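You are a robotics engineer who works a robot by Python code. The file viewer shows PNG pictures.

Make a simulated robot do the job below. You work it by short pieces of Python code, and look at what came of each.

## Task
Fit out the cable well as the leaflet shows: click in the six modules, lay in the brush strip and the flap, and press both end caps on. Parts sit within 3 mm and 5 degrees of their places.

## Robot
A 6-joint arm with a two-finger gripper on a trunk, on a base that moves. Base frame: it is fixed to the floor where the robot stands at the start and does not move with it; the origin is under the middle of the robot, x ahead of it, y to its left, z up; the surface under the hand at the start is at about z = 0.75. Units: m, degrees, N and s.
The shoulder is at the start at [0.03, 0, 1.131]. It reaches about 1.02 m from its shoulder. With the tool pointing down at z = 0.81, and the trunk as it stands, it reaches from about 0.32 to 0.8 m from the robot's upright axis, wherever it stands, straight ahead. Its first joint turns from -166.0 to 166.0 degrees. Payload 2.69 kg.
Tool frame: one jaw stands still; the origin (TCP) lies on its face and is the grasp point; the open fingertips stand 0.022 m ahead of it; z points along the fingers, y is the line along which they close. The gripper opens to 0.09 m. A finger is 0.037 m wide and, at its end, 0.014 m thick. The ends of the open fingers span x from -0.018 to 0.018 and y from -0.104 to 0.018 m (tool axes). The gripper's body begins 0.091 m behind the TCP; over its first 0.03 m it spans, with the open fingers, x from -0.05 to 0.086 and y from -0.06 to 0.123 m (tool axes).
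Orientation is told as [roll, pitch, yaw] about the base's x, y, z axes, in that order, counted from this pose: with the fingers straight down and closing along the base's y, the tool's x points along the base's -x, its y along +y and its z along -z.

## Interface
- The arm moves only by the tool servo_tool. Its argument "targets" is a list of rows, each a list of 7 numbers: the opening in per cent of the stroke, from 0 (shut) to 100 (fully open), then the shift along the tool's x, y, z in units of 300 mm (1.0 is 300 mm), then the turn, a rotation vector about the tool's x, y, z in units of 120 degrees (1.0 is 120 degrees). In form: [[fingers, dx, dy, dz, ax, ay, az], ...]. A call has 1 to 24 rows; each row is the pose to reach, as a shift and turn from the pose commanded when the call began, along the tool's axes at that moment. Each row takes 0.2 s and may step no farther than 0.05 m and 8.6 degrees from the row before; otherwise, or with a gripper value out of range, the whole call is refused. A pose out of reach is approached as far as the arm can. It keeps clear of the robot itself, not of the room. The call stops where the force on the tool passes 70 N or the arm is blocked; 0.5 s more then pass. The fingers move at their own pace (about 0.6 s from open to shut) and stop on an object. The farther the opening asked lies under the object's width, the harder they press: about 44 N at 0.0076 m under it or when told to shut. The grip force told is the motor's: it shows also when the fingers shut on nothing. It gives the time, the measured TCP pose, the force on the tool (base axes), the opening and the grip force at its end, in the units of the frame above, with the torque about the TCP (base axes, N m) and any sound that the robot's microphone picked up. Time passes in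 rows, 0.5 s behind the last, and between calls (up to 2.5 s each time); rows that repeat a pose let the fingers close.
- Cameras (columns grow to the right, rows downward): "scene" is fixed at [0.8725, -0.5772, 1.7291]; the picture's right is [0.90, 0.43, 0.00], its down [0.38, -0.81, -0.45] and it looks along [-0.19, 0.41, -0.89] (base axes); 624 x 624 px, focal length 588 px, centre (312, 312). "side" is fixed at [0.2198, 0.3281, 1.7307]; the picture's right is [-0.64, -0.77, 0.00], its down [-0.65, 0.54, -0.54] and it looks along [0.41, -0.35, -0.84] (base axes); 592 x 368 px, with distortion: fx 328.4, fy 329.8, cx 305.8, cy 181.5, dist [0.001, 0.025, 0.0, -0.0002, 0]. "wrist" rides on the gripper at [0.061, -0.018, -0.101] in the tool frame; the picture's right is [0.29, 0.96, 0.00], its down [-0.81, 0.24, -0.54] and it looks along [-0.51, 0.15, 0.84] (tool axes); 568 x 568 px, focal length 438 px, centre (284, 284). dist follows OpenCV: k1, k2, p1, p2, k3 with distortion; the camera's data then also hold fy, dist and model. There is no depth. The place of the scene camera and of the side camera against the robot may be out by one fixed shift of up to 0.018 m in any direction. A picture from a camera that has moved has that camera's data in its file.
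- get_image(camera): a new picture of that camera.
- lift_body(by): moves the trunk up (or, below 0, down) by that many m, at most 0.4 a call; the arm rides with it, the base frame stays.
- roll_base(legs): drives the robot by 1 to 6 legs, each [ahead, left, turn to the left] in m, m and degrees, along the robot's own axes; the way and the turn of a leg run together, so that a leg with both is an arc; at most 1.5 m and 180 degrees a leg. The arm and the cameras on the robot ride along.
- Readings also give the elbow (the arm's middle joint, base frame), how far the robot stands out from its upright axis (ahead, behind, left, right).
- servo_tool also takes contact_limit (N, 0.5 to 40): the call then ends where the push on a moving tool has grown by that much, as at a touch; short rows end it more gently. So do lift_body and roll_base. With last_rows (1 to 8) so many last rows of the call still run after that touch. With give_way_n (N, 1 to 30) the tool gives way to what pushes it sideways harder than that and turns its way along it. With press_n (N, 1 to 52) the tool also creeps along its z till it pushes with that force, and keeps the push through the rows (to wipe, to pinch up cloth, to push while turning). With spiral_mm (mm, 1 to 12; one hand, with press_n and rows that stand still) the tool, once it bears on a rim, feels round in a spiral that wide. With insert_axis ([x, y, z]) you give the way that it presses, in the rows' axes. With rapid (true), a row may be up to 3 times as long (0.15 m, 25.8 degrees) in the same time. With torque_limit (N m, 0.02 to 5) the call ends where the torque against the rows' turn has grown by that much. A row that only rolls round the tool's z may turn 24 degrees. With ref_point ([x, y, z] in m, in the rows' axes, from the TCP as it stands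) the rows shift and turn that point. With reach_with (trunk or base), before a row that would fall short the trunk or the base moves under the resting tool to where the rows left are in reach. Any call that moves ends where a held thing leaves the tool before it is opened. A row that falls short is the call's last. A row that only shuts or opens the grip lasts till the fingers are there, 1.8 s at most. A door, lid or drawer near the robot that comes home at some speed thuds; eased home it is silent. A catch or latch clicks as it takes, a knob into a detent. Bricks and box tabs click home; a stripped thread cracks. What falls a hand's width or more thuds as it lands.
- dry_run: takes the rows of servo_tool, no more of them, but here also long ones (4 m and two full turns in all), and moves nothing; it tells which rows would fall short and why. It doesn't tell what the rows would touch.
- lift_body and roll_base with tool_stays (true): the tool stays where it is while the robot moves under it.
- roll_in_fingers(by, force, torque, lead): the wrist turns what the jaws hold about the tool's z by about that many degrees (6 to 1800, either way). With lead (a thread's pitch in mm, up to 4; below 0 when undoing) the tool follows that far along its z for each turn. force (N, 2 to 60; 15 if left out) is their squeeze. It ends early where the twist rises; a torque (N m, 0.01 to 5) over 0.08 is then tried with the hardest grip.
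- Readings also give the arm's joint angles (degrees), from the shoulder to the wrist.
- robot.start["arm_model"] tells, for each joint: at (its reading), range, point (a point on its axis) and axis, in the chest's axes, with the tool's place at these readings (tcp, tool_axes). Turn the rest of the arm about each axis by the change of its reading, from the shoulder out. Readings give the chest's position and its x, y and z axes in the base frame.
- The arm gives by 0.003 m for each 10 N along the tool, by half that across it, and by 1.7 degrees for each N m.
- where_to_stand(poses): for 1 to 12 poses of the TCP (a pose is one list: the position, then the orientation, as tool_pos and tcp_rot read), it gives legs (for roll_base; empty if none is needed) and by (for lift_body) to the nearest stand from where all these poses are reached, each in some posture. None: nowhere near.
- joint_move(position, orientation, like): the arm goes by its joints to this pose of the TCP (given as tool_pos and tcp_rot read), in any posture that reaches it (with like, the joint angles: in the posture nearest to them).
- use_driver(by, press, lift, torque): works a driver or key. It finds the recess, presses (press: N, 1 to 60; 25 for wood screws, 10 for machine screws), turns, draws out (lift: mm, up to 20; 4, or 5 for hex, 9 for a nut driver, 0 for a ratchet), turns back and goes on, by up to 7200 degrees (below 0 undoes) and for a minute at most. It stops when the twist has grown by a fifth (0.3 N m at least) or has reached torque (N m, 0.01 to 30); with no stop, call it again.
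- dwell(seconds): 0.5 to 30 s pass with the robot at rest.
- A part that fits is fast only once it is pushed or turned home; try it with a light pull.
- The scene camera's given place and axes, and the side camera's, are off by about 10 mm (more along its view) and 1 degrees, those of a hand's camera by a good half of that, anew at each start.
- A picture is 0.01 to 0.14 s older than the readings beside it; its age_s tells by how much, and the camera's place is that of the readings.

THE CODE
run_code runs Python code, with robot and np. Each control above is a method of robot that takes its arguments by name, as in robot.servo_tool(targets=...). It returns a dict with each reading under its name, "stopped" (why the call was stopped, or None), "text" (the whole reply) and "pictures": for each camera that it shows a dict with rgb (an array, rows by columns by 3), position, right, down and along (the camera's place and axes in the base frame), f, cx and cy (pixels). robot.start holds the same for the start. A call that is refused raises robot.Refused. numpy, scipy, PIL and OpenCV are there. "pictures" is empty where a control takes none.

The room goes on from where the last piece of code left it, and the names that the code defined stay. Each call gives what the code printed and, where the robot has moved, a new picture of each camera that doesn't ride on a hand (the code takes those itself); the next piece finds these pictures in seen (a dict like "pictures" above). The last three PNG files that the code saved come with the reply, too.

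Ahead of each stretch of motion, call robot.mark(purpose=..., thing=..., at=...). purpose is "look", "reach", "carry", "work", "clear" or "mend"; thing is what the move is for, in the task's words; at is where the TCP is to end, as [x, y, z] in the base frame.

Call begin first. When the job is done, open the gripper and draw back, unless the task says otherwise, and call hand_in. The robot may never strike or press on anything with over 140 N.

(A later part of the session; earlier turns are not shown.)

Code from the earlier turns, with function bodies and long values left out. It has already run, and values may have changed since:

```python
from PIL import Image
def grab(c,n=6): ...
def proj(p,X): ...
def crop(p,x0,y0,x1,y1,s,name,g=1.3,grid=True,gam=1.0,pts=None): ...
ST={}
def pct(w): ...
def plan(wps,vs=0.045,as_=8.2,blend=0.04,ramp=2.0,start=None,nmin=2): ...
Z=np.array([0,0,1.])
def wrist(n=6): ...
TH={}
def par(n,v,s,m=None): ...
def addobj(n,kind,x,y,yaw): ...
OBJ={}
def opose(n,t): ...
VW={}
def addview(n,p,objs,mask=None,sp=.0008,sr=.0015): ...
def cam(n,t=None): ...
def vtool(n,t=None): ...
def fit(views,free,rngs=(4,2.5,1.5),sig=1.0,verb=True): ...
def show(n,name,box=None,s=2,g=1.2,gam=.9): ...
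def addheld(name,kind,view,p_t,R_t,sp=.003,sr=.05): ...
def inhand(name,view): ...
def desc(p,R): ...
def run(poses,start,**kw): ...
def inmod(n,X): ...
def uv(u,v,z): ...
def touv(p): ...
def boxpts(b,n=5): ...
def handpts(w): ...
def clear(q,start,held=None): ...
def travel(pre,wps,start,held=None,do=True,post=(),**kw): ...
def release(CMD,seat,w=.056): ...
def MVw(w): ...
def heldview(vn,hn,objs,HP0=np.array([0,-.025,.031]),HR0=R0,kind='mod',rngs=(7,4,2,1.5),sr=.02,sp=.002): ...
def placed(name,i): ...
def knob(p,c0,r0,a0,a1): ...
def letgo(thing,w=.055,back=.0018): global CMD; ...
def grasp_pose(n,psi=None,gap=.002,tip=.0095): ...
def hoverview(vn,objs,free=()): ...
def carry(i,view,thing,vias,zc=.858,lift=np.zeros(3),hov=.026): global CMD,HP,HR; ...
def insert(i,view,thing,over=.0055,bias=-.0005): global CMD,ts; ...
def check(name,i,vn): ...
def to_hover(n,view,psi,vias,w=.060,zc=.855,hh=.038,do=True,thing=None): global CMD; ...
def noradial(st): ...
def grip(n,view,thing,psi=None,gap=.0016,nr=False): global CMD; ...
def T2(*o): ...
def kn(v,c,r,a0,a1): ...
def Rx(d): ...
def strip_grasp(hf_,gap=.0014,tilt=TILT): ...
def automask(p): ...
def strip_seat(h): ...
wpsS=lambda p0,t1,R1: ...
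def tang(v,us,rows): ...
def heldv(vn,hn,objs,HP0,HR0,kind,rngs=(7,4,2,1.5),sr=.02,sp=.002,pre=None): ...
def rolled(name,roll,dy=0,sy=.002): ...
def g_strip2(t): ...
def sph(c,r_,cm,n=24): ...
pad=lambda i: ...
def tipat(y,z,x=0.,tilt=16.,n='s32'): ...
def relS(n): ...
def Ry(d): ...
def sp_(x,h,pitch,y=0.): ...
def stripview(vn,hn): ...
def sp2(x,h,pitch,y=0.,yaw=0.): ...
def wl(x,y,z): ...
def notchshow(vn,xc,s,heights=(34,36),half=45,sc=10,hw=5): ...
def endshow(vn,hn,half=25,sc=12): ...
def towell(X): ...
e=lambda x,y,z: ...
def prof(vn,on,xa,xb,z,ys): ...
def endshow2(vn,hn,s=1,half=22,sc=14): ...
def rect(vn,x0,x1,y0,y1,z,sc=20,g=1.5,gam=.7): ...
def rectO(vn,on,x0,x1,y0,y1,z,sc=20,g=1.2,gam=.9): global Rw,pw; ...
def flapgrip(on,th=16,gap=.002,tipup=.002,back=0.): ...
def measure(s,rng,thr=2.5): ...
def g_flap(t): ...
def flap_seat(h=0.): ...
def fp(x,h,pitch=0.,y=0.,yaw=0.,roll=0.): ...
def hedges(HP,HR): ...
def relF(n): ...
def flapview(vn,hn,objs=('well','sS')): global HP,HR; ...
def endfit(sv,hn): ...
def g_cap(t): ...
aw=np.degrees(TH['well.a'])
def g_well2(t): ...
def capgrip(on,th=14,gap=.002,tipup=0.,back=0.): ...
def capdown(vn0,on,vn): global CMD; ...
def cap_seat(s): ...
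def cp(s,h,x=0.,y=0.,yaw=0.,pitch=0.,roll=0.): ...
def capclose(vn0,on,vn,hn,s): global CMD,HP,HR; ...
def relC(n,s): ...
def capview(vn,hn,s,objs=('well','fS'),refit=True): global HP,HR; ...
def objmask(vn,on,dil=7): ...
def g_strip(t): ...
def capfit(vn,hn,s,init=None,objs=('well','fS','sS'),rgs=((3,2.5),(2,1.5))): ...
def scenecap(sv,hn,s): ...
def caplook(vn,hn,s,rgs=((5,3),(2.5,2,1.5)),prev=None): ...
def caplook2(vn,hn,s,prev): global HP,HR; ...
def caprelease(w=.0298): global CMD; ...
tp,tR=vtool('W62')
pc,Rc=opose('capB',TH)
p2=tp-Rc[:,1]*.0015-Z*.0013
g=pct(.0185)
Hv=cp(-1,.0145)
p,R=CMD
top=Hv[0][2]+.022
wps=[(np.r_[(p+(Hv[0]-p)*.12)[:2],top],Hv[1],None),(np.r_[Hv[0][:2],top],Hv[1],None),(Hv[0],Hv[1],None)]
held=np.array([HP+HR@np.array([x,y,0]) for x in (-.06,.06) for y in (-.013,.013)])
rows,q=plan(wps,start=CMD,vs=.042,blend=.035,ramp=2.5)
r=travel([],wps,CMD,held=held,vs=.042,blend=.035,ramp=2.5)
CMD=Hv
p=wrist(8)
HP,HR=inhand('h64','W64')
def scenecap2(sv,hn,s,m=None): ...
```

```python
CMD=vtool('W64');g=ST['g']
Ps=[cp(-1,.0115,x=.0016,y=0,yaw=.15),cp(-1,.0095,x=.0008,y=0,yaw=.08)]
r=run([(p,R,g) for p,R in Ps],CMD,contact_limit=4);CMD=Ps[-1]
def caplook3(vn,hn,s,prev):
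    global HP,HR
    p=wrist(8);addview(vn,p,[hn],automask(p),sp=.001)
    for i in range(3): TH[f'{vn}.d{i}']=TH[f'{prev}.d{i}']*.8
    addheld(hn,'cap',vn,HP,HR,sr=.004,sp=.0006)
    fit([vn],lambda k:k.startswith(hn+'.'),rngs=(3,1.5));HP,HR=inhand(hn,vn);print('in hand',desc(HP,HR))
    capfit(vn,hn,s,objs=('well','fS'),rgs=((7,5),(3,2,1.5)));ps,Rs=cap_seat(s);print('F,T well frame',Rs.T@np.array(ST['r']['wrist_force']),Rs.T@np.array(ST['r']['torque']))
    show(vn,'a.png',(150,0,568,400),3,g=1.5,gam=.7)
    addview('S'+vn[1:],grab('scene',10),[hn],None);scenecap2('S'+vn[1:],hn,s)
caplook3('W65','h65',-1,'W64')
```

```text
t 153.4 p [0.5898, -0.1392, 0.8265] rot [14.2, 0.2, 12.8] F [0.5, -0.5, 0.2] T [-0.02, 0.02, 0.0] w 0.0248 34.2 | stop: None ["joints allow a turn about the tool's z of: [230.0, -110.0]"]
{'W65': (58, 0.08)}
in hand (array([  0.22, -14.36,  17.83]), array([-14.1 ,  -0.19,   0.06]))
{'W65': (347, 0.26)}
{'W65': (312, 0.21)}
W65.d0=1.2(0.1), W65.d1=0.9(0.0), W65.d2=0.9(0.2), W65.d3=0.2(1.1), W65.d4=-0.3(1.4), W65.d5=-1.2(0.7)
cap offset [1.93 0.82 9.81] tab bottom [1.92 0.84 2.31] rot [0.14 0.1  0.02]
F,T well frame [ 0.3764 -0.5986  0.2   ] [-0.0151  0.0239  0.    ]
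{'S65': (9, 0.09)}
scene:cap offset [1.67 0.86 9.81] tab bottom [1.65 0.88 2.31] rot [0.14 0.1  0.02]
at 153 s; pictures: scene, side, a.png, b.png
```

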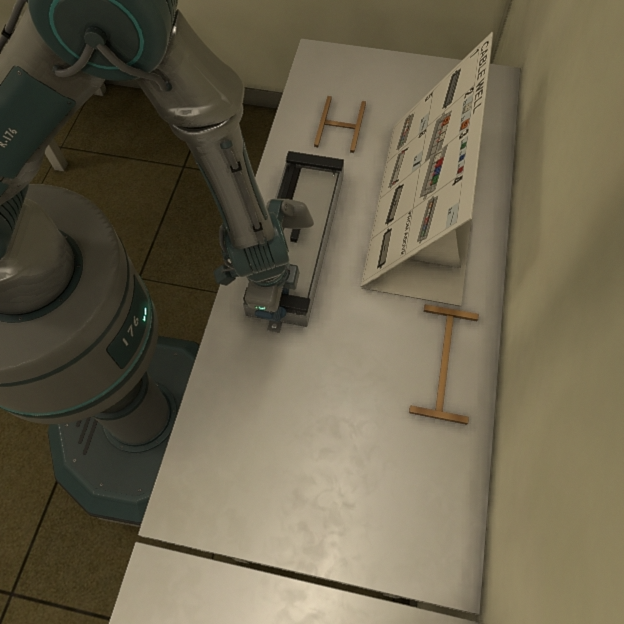

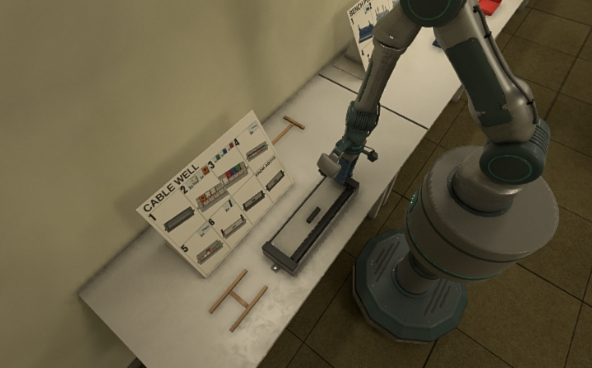

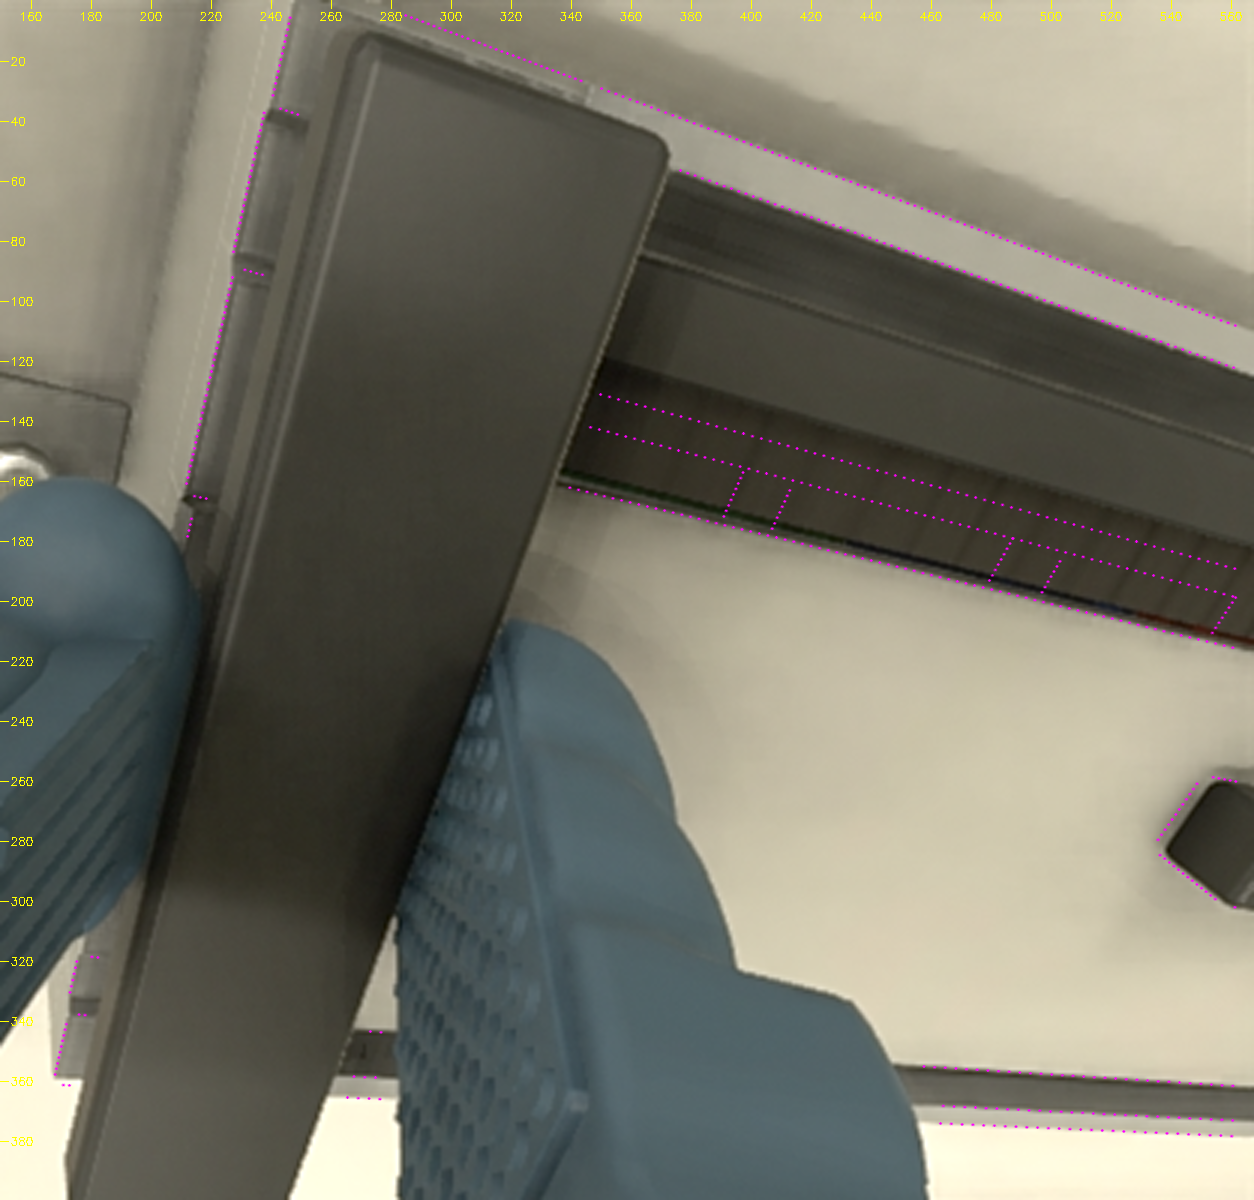

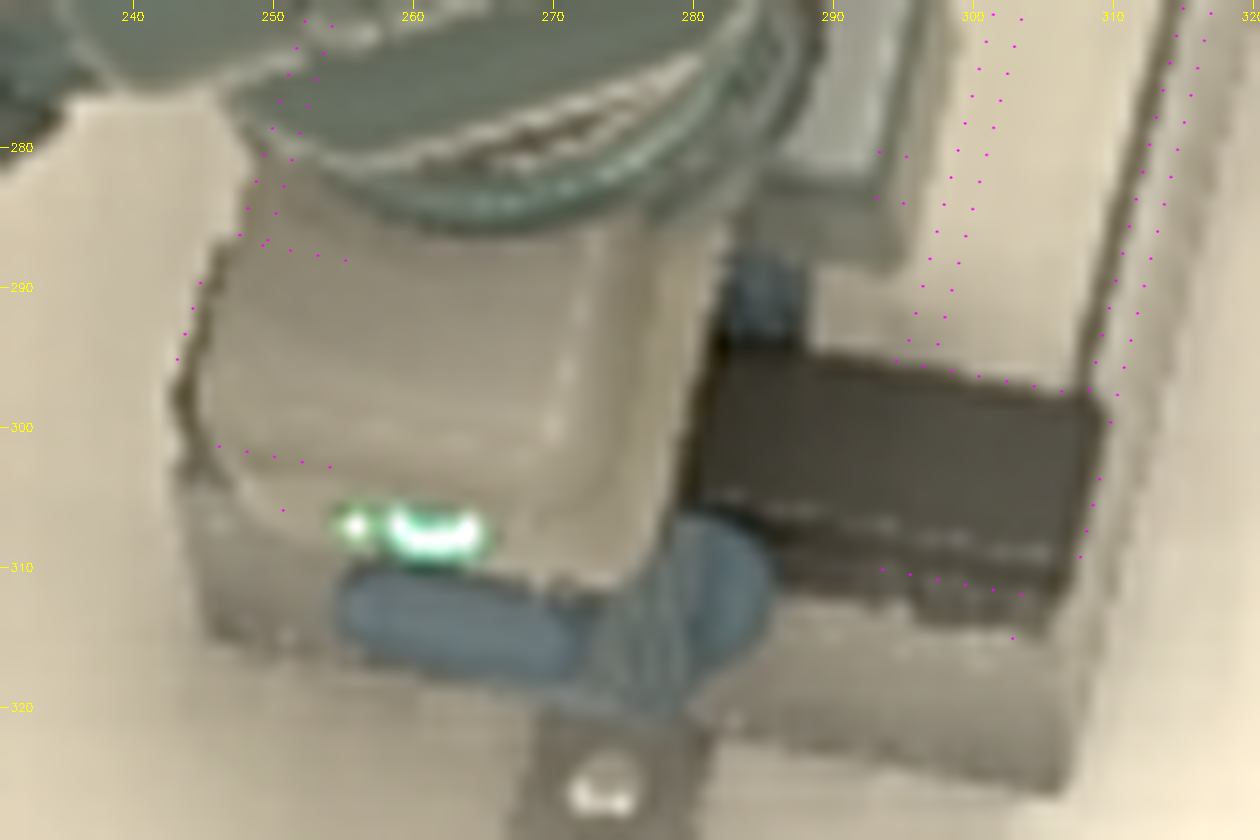

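```python
CMD=vtool('W65')
Ps=[cp(-1,h,x=0.,y=-.0001) for h in (.0092,.0072,.005,.003,.001,-.001)]
r=run([(p,R,g) for p,R in Ps],CMD,contact_limit=5)
caplook3('W66','h66',-1,'W65')
```

```text
t 154.9 p [0.5884, -0.1396, 0.8216] rot [14.3, -0.4, 12.7] F [1.1, -0.4, -0.4] T [0.0, -0.02, 0.03] w 0.0248 34.4 | stop: stopped in row 5: the force on the tool changed by as much as was asked; the commanded pose now lies on the row's line, as far along as the tool got ["joints allow a turn about the tool's z of: [240.0, -100.0]", "stopped in row 5: the force on the tool changed by as much as was asked; the commanded pose now lies on the row's line, as far along as the tool got"]
{'W66': (78, 0.04)}
in hand (array([  0.22, -14.35,  17.83]), array([-14.1 ,  -0.2 ,   0.05]))
{'W66': (304, 0.23)}
{'W66': (283, 0.23)}
W66.d0=0.5(0.1), W66.d1=0.8(0.1), W66.d2=-0.8(0.2), W66.d3=0.4(1.1), W66.d4=-0.0(1.4), W66.d5=-1.7(0.8)
cap offset [-0.37 -0.59  4.96] tab bottom [-0.32 -0.57 -2.54] rot [ 0.11 -0.39 -0.09]
F,T well frame [ 0.9836 -0.6345 -0.4   ] [-0.0044 -0.0195  0.03  ]
{'S66': (13, 0.1)}
scene:cap offset [-0.57 -0.59  4.96] tab bottom [-0.52 -0.58 -2.54] rot [ 0.11 -0.39 -0.1 ]
at 155 s; pictures: scene, side, a.png, b.png
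```

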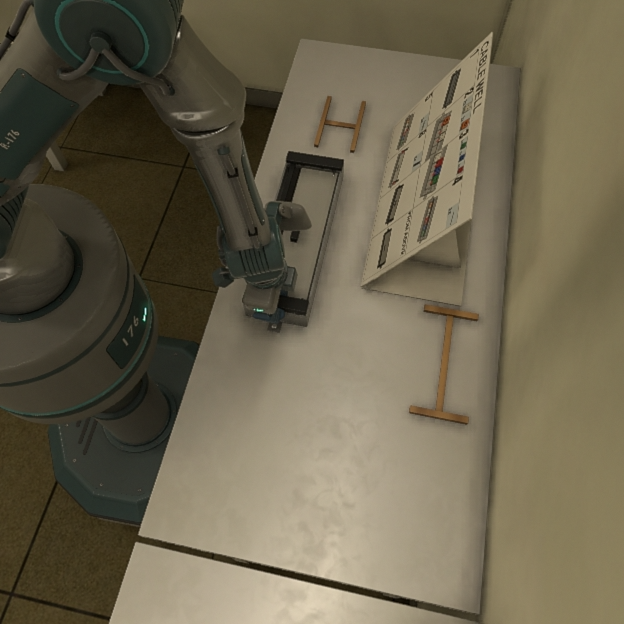

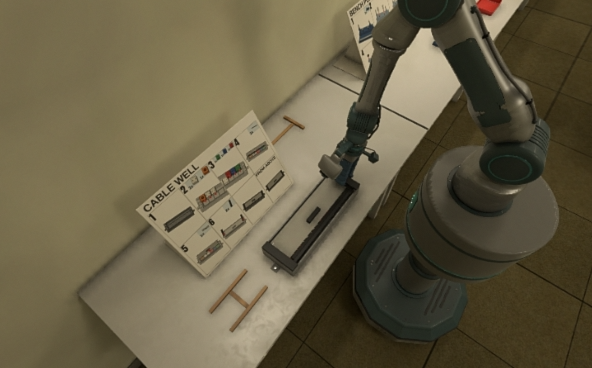

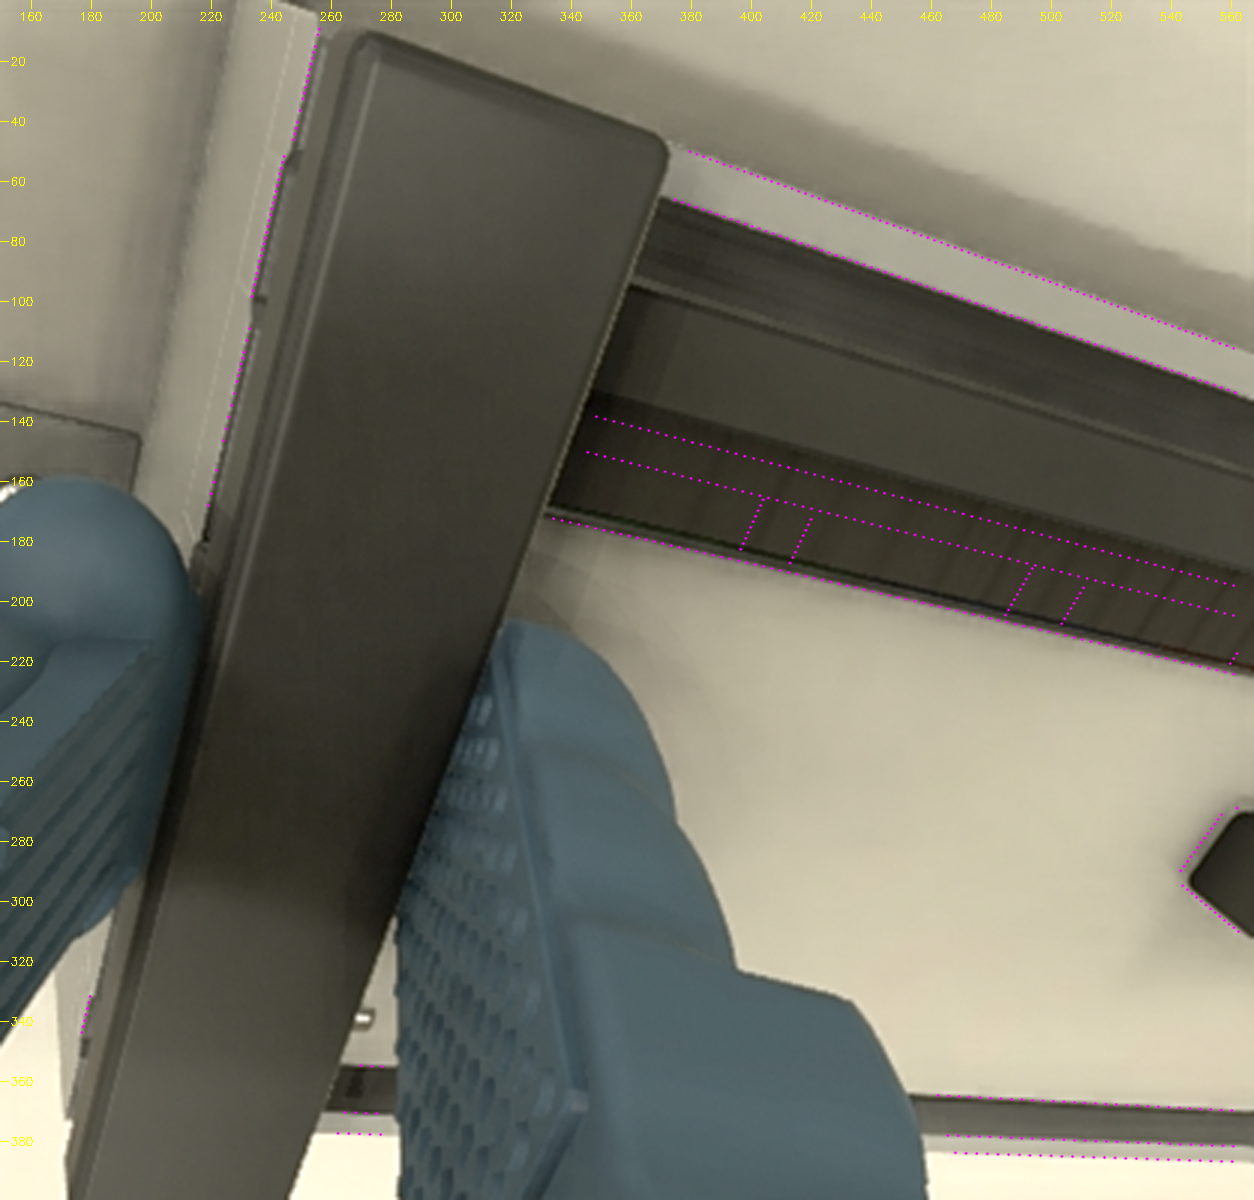

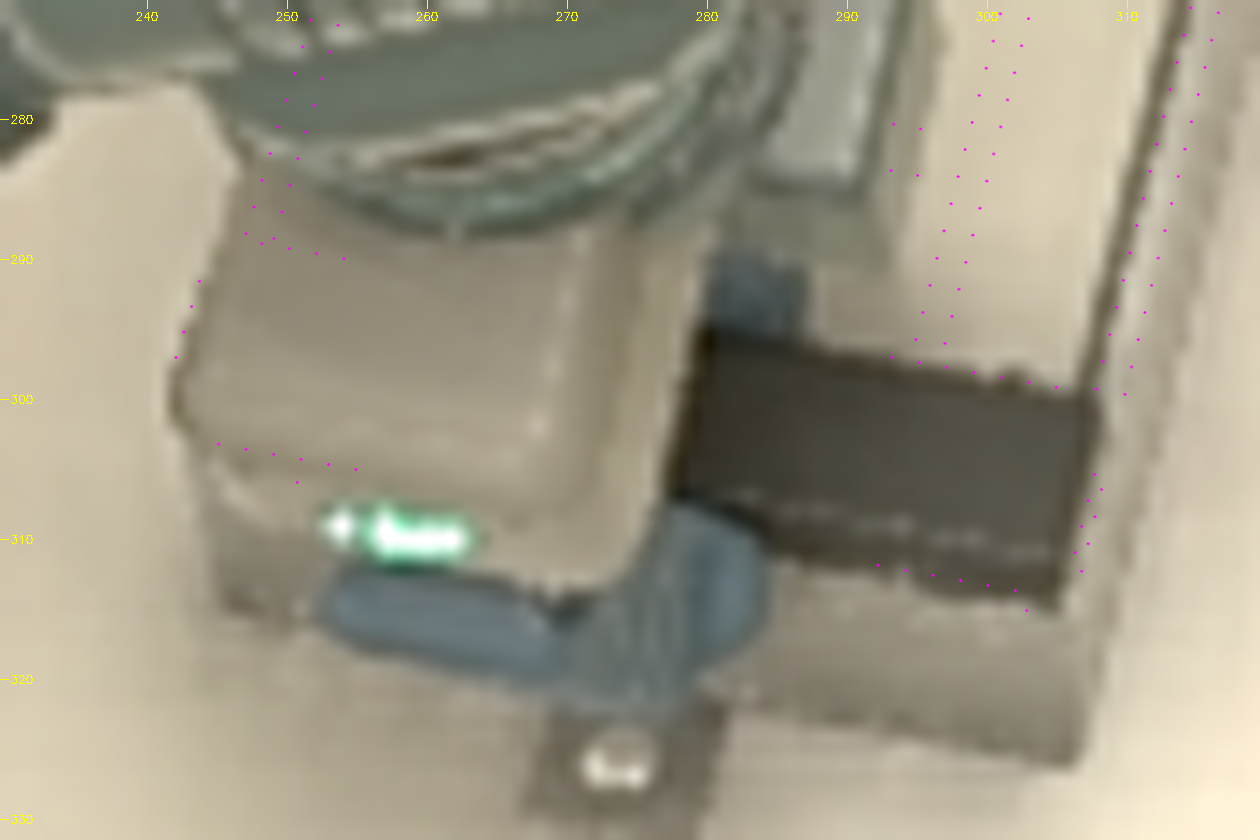

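```python
CMD=vtool('W66')
robot.mark(purpose='work',thing='end cap',at=cp(-1,0)[0].tolist())
Ps=[cp(-1,h,x=0.,y=.0001) for h in (.0048,.003,.001,-.001,-.003)]
r=run([(p,R,g) for p,R in Ps],CMD,contact_limit=16);CMD=Ps[-1]
caplook3('W67','h67',-1,'W66')
```

```text
t 156.1 p [0.5883, -0.1408, 0.817] rot [14.3, 0.1, 13.0] F [4.4, 1.1, 9.8] T [0.05, -0.02, 0.06] w 0.0248 34.2 | stop: None ["joints allow a turn about the tool's z of: [240.0, -100.0]", 'heard: snap']
{'W67': (111, 0.19)}
in hand (array([  0.22, -14.59,  17.74]), array([-14.09,  -0.2 ,   0.26]))
{'W67': (259, 0.28)}
{'W67': (255, 0.23)}
W67.d0=0.6(0.1), W67.d1=0.0(0.3), W67.d2=-0.0(0.1), W67.d3=0.2(1.1), W67.d4=-0.2(1.4), W67.d5=-0.7(0.9)
cap offset [-0.06 -2.52  0.3 ] tab bottom [-0.04 -2.5  -7.2 ] rot [ 0.16 -0.16  0.24]
F,T well frame [4.5344 0.0947 9.8   ] [ 0.0443 -0.0306  0.06  ]
{'S67': (12, 0.16)}
scene:cap offset [-0.17 -0.56  0.3 ] tab bottom [-0.15 -0.54 -7.2 ] rot [ 0.16 -0.16  0.25]
at 156 s; pictures: scene, side, a.png, b.png
```

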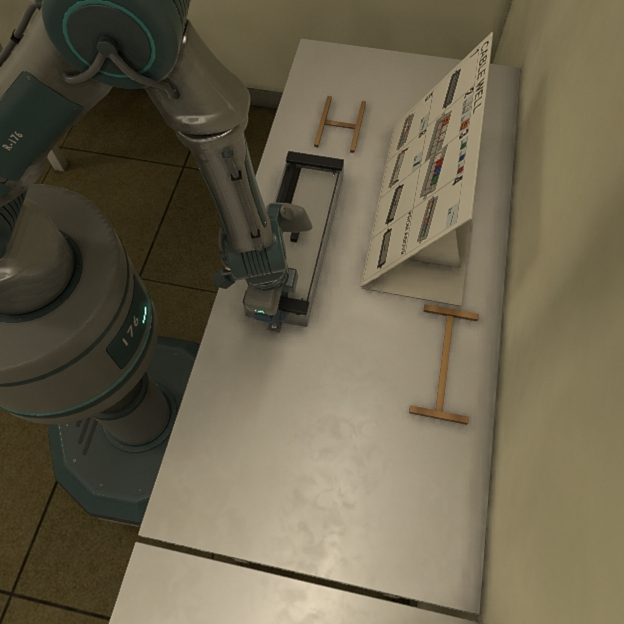

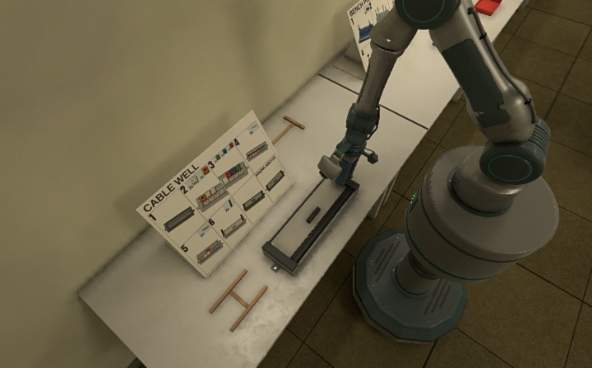

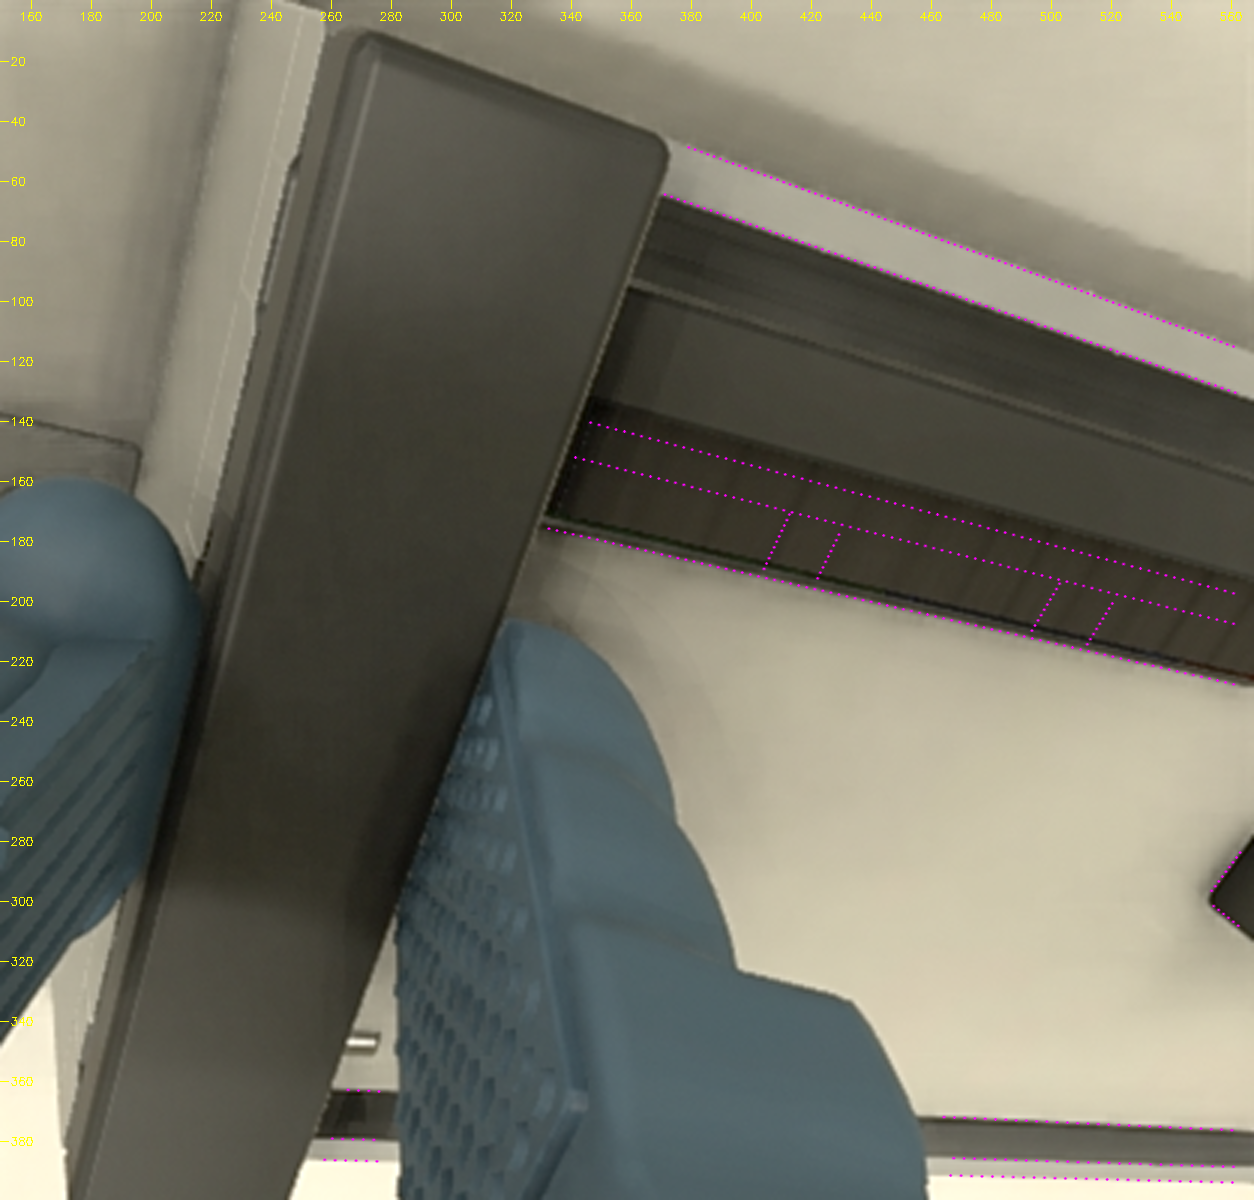

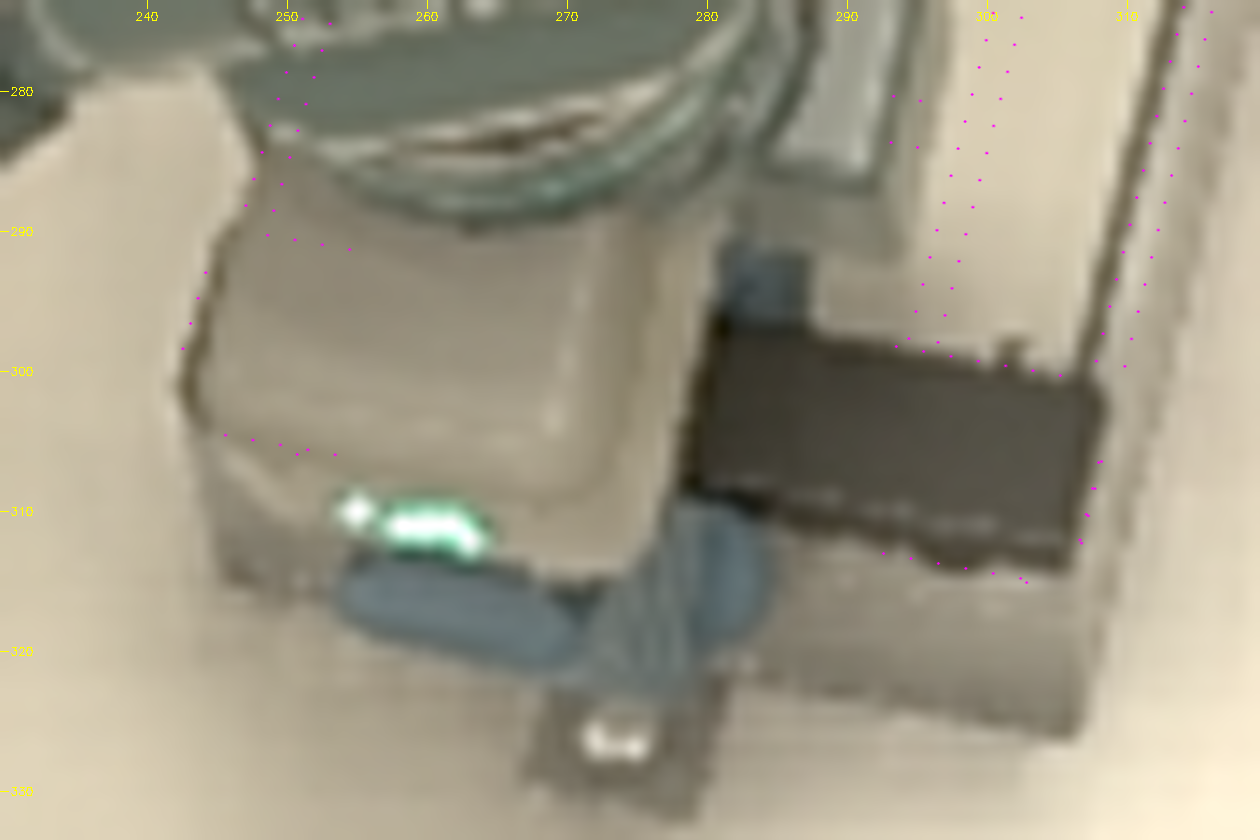

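```python
p,R=CMD;F=np.array(ST['r']['wrist_force']);n=p+np.array([F[0]*.00015,F[1]*.00015,F[2]*.0003]);up=n+R[:,1]*.001+Z*.002
END=uv(.535,-.42,.94)
robot.mark(purpose='clear',thing='end cap',at=END.tolist())
r=run([(n,R,ST['g']),(n,R,pct(.032)),(up,R,pct(.032))],CMD);CMD=(up,R)
assert r['grip_width']>.03 and abs(r['gripper_force'])<2
wps=[(up+Z*.055,R,pct(.034)),(END,R,100.)]
r=travel([],wps,CMD,blend=.03,vs=.04);CMD=(END,R)
S=grab('scene',12);addview('S68',S,['well','fS','sS'],None)
for n_,s in (('eA',1),('eB',-1)):
    ps,Rs=cap_seat(s);addobj(n_,'cap',ps[0],ps[1],aw);par(n_+'.z',ps[2]-TH['zt']+.0003,1e-5);VW['S68']['objs'].append(n_)
fit(['S68'],lambda k:k.startswith(('eA.','eB.')) and not k.endswith('.z'),rngs=(2,1.5));relC('eA',1);relC('eB',-1)
Image.fromarray(np.hstack([crop(S,235,140,355,340,7,None,g=1.5,gam=.7),show('S68',None,(235,140,355,340),7,g=1.5,gam=.7)])).save('a.png')
P=wrist(6);Image.fromarray(crop(P,0,0,568,568,2,None,g=1.3,gam=.8,grid=False)).save('b.png')
D=grab('side',10);Image.fromarray(crop(D,250,155,375,285,8,None,g=1.6,gam=.7)).save('c.png')
```

```text
t 157.2 p [0.5869, -0.1385, 0.8192] rot [13.8, -0.1, 12.9] F [0.4, -0.9, 0.6] T [-0.01, -0.02, 0.02] w 0.0318 0.0 | stop: None ["joints allow a turn about the tool's z of: [240.0, -110.0]"]
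rows 8 clear leaflet/wall [0.142 0.355]
t 159.4 p [0.6142, -0.2861, 0.9419] rot [13.8, 0.3, 12.7] F [-1.1, 0.4, 0.3] T [-0.02, 0.0, 0.02] w 0.0896 0.1 | stop: None ["joints allow a turn about the tool's z of: [210.0, -130.0]"]
{'S68': (449, 0.42)}
cap offset [ 0.47 -0.08  0.3 ] tab bottom [ 0.47 -0.08 -7.2 ] rot [ 0.  0. -0.]
cap offset [-0.41  0.11  0.3 ] tab bottom [-0.41  0.11 -7.2 ] rot [ 0.    0.   -0.03]
at 159 s; pictures: scene, side, a.png, b.png, c.png
```

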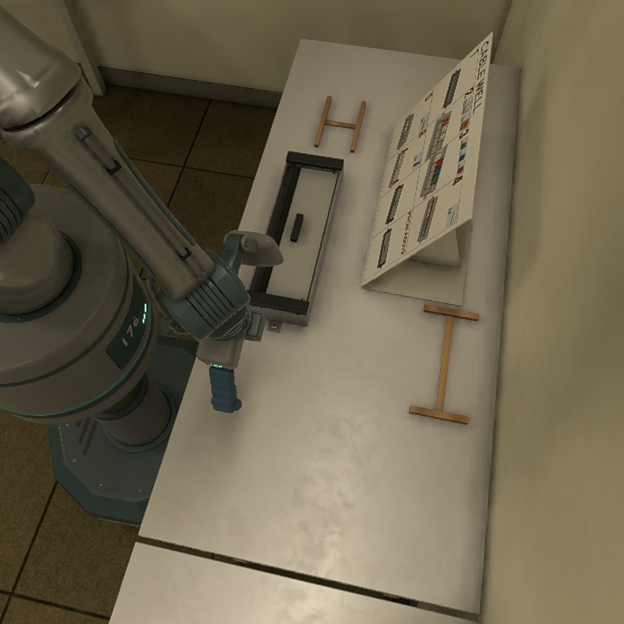

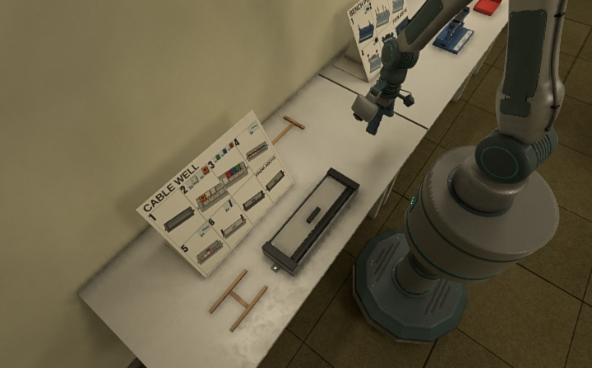

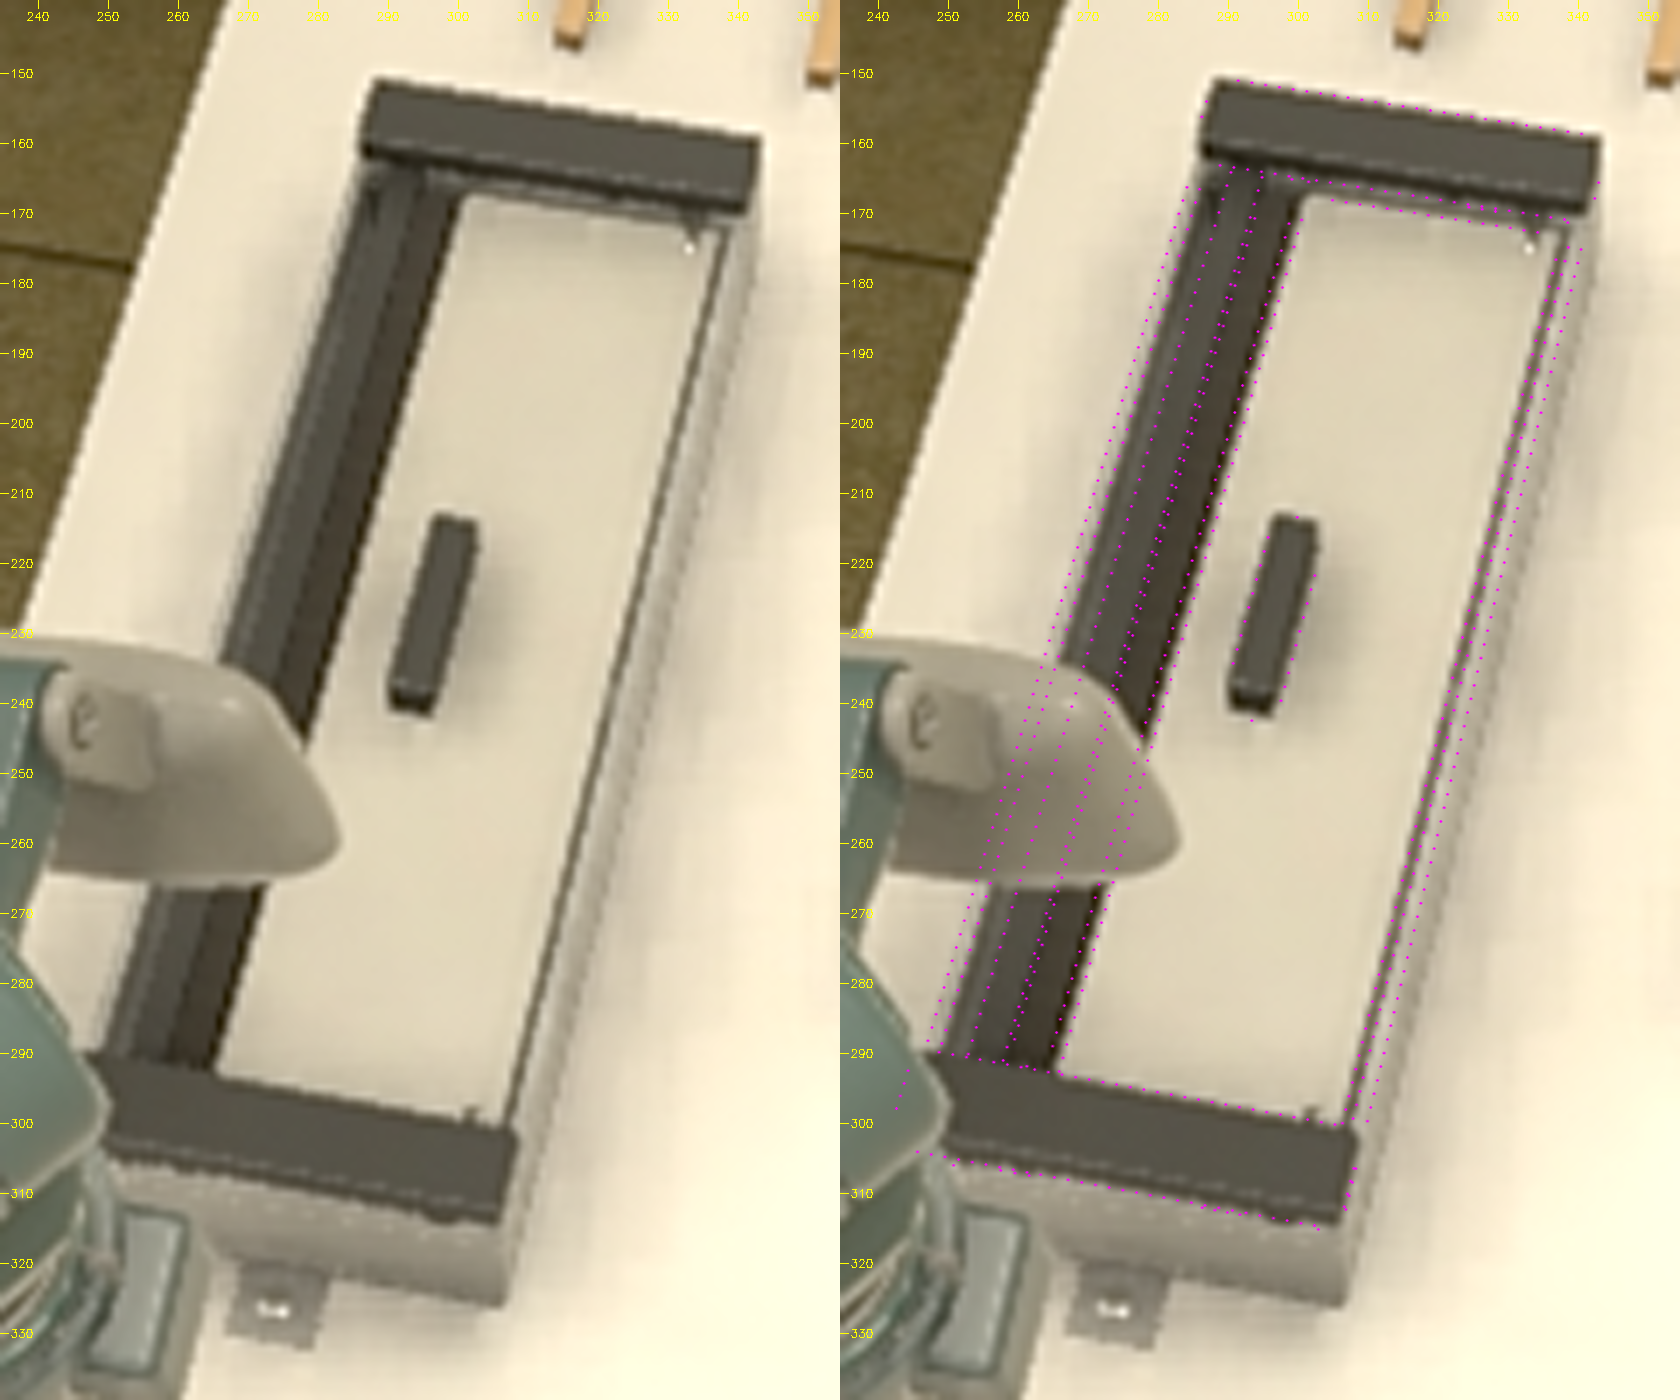

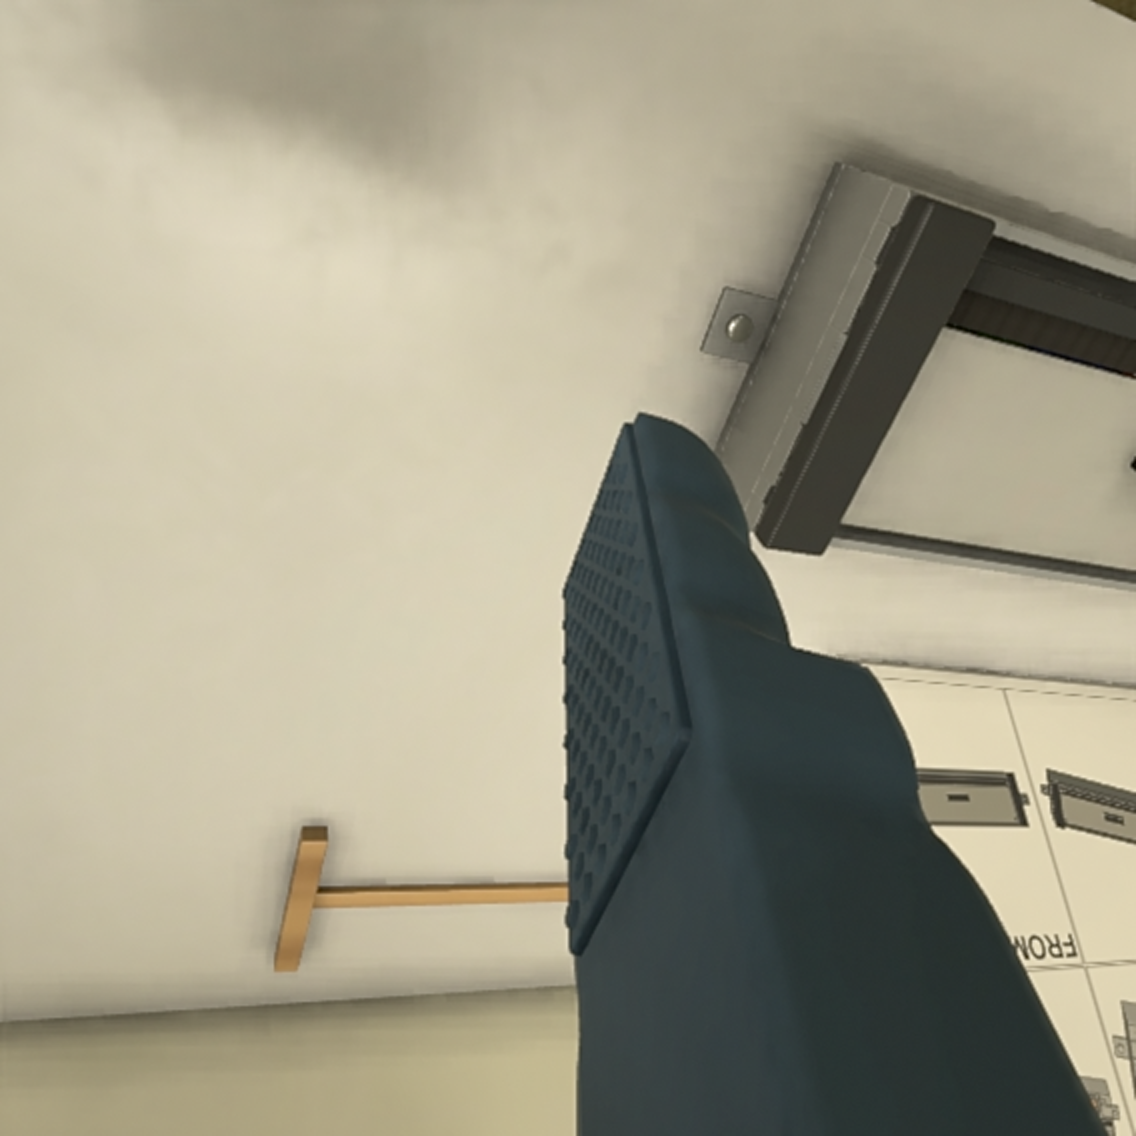

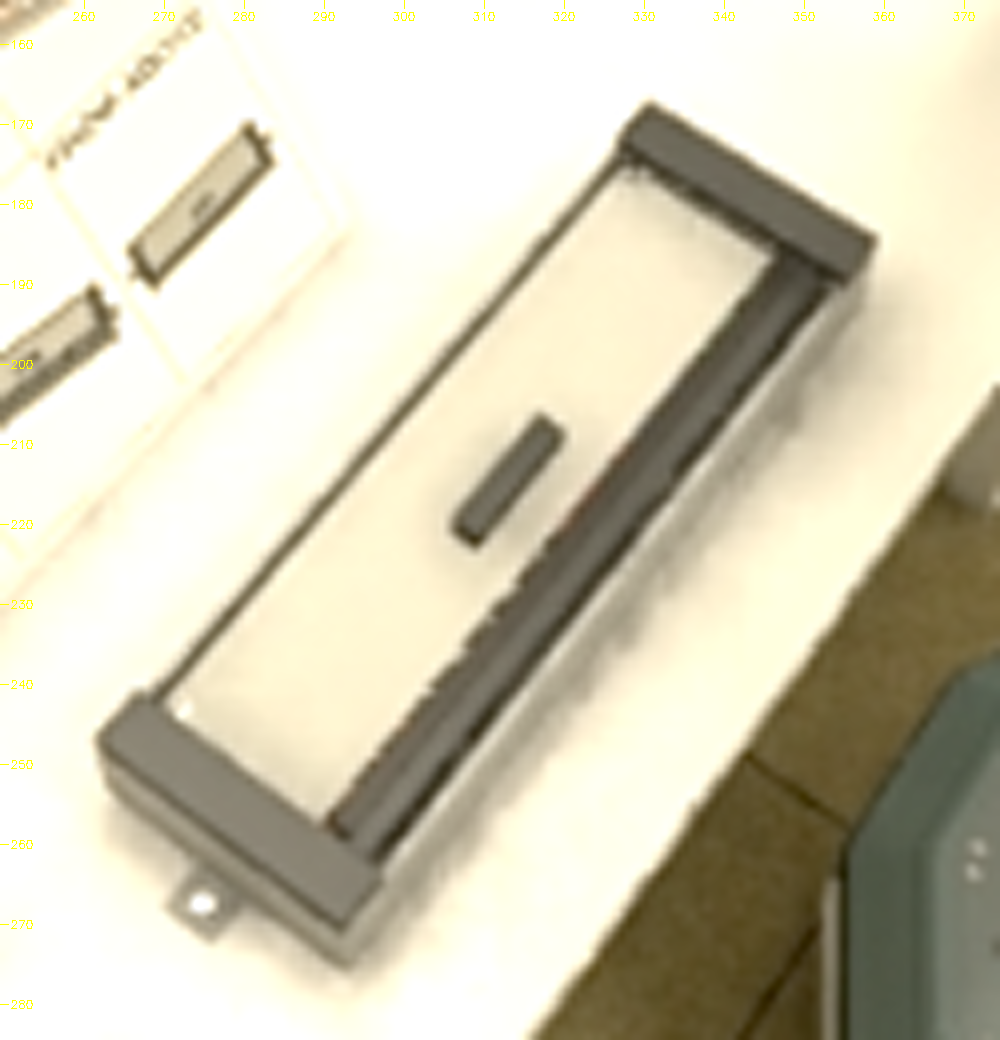

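Request:
hand_in()

```text
Handed in.
```

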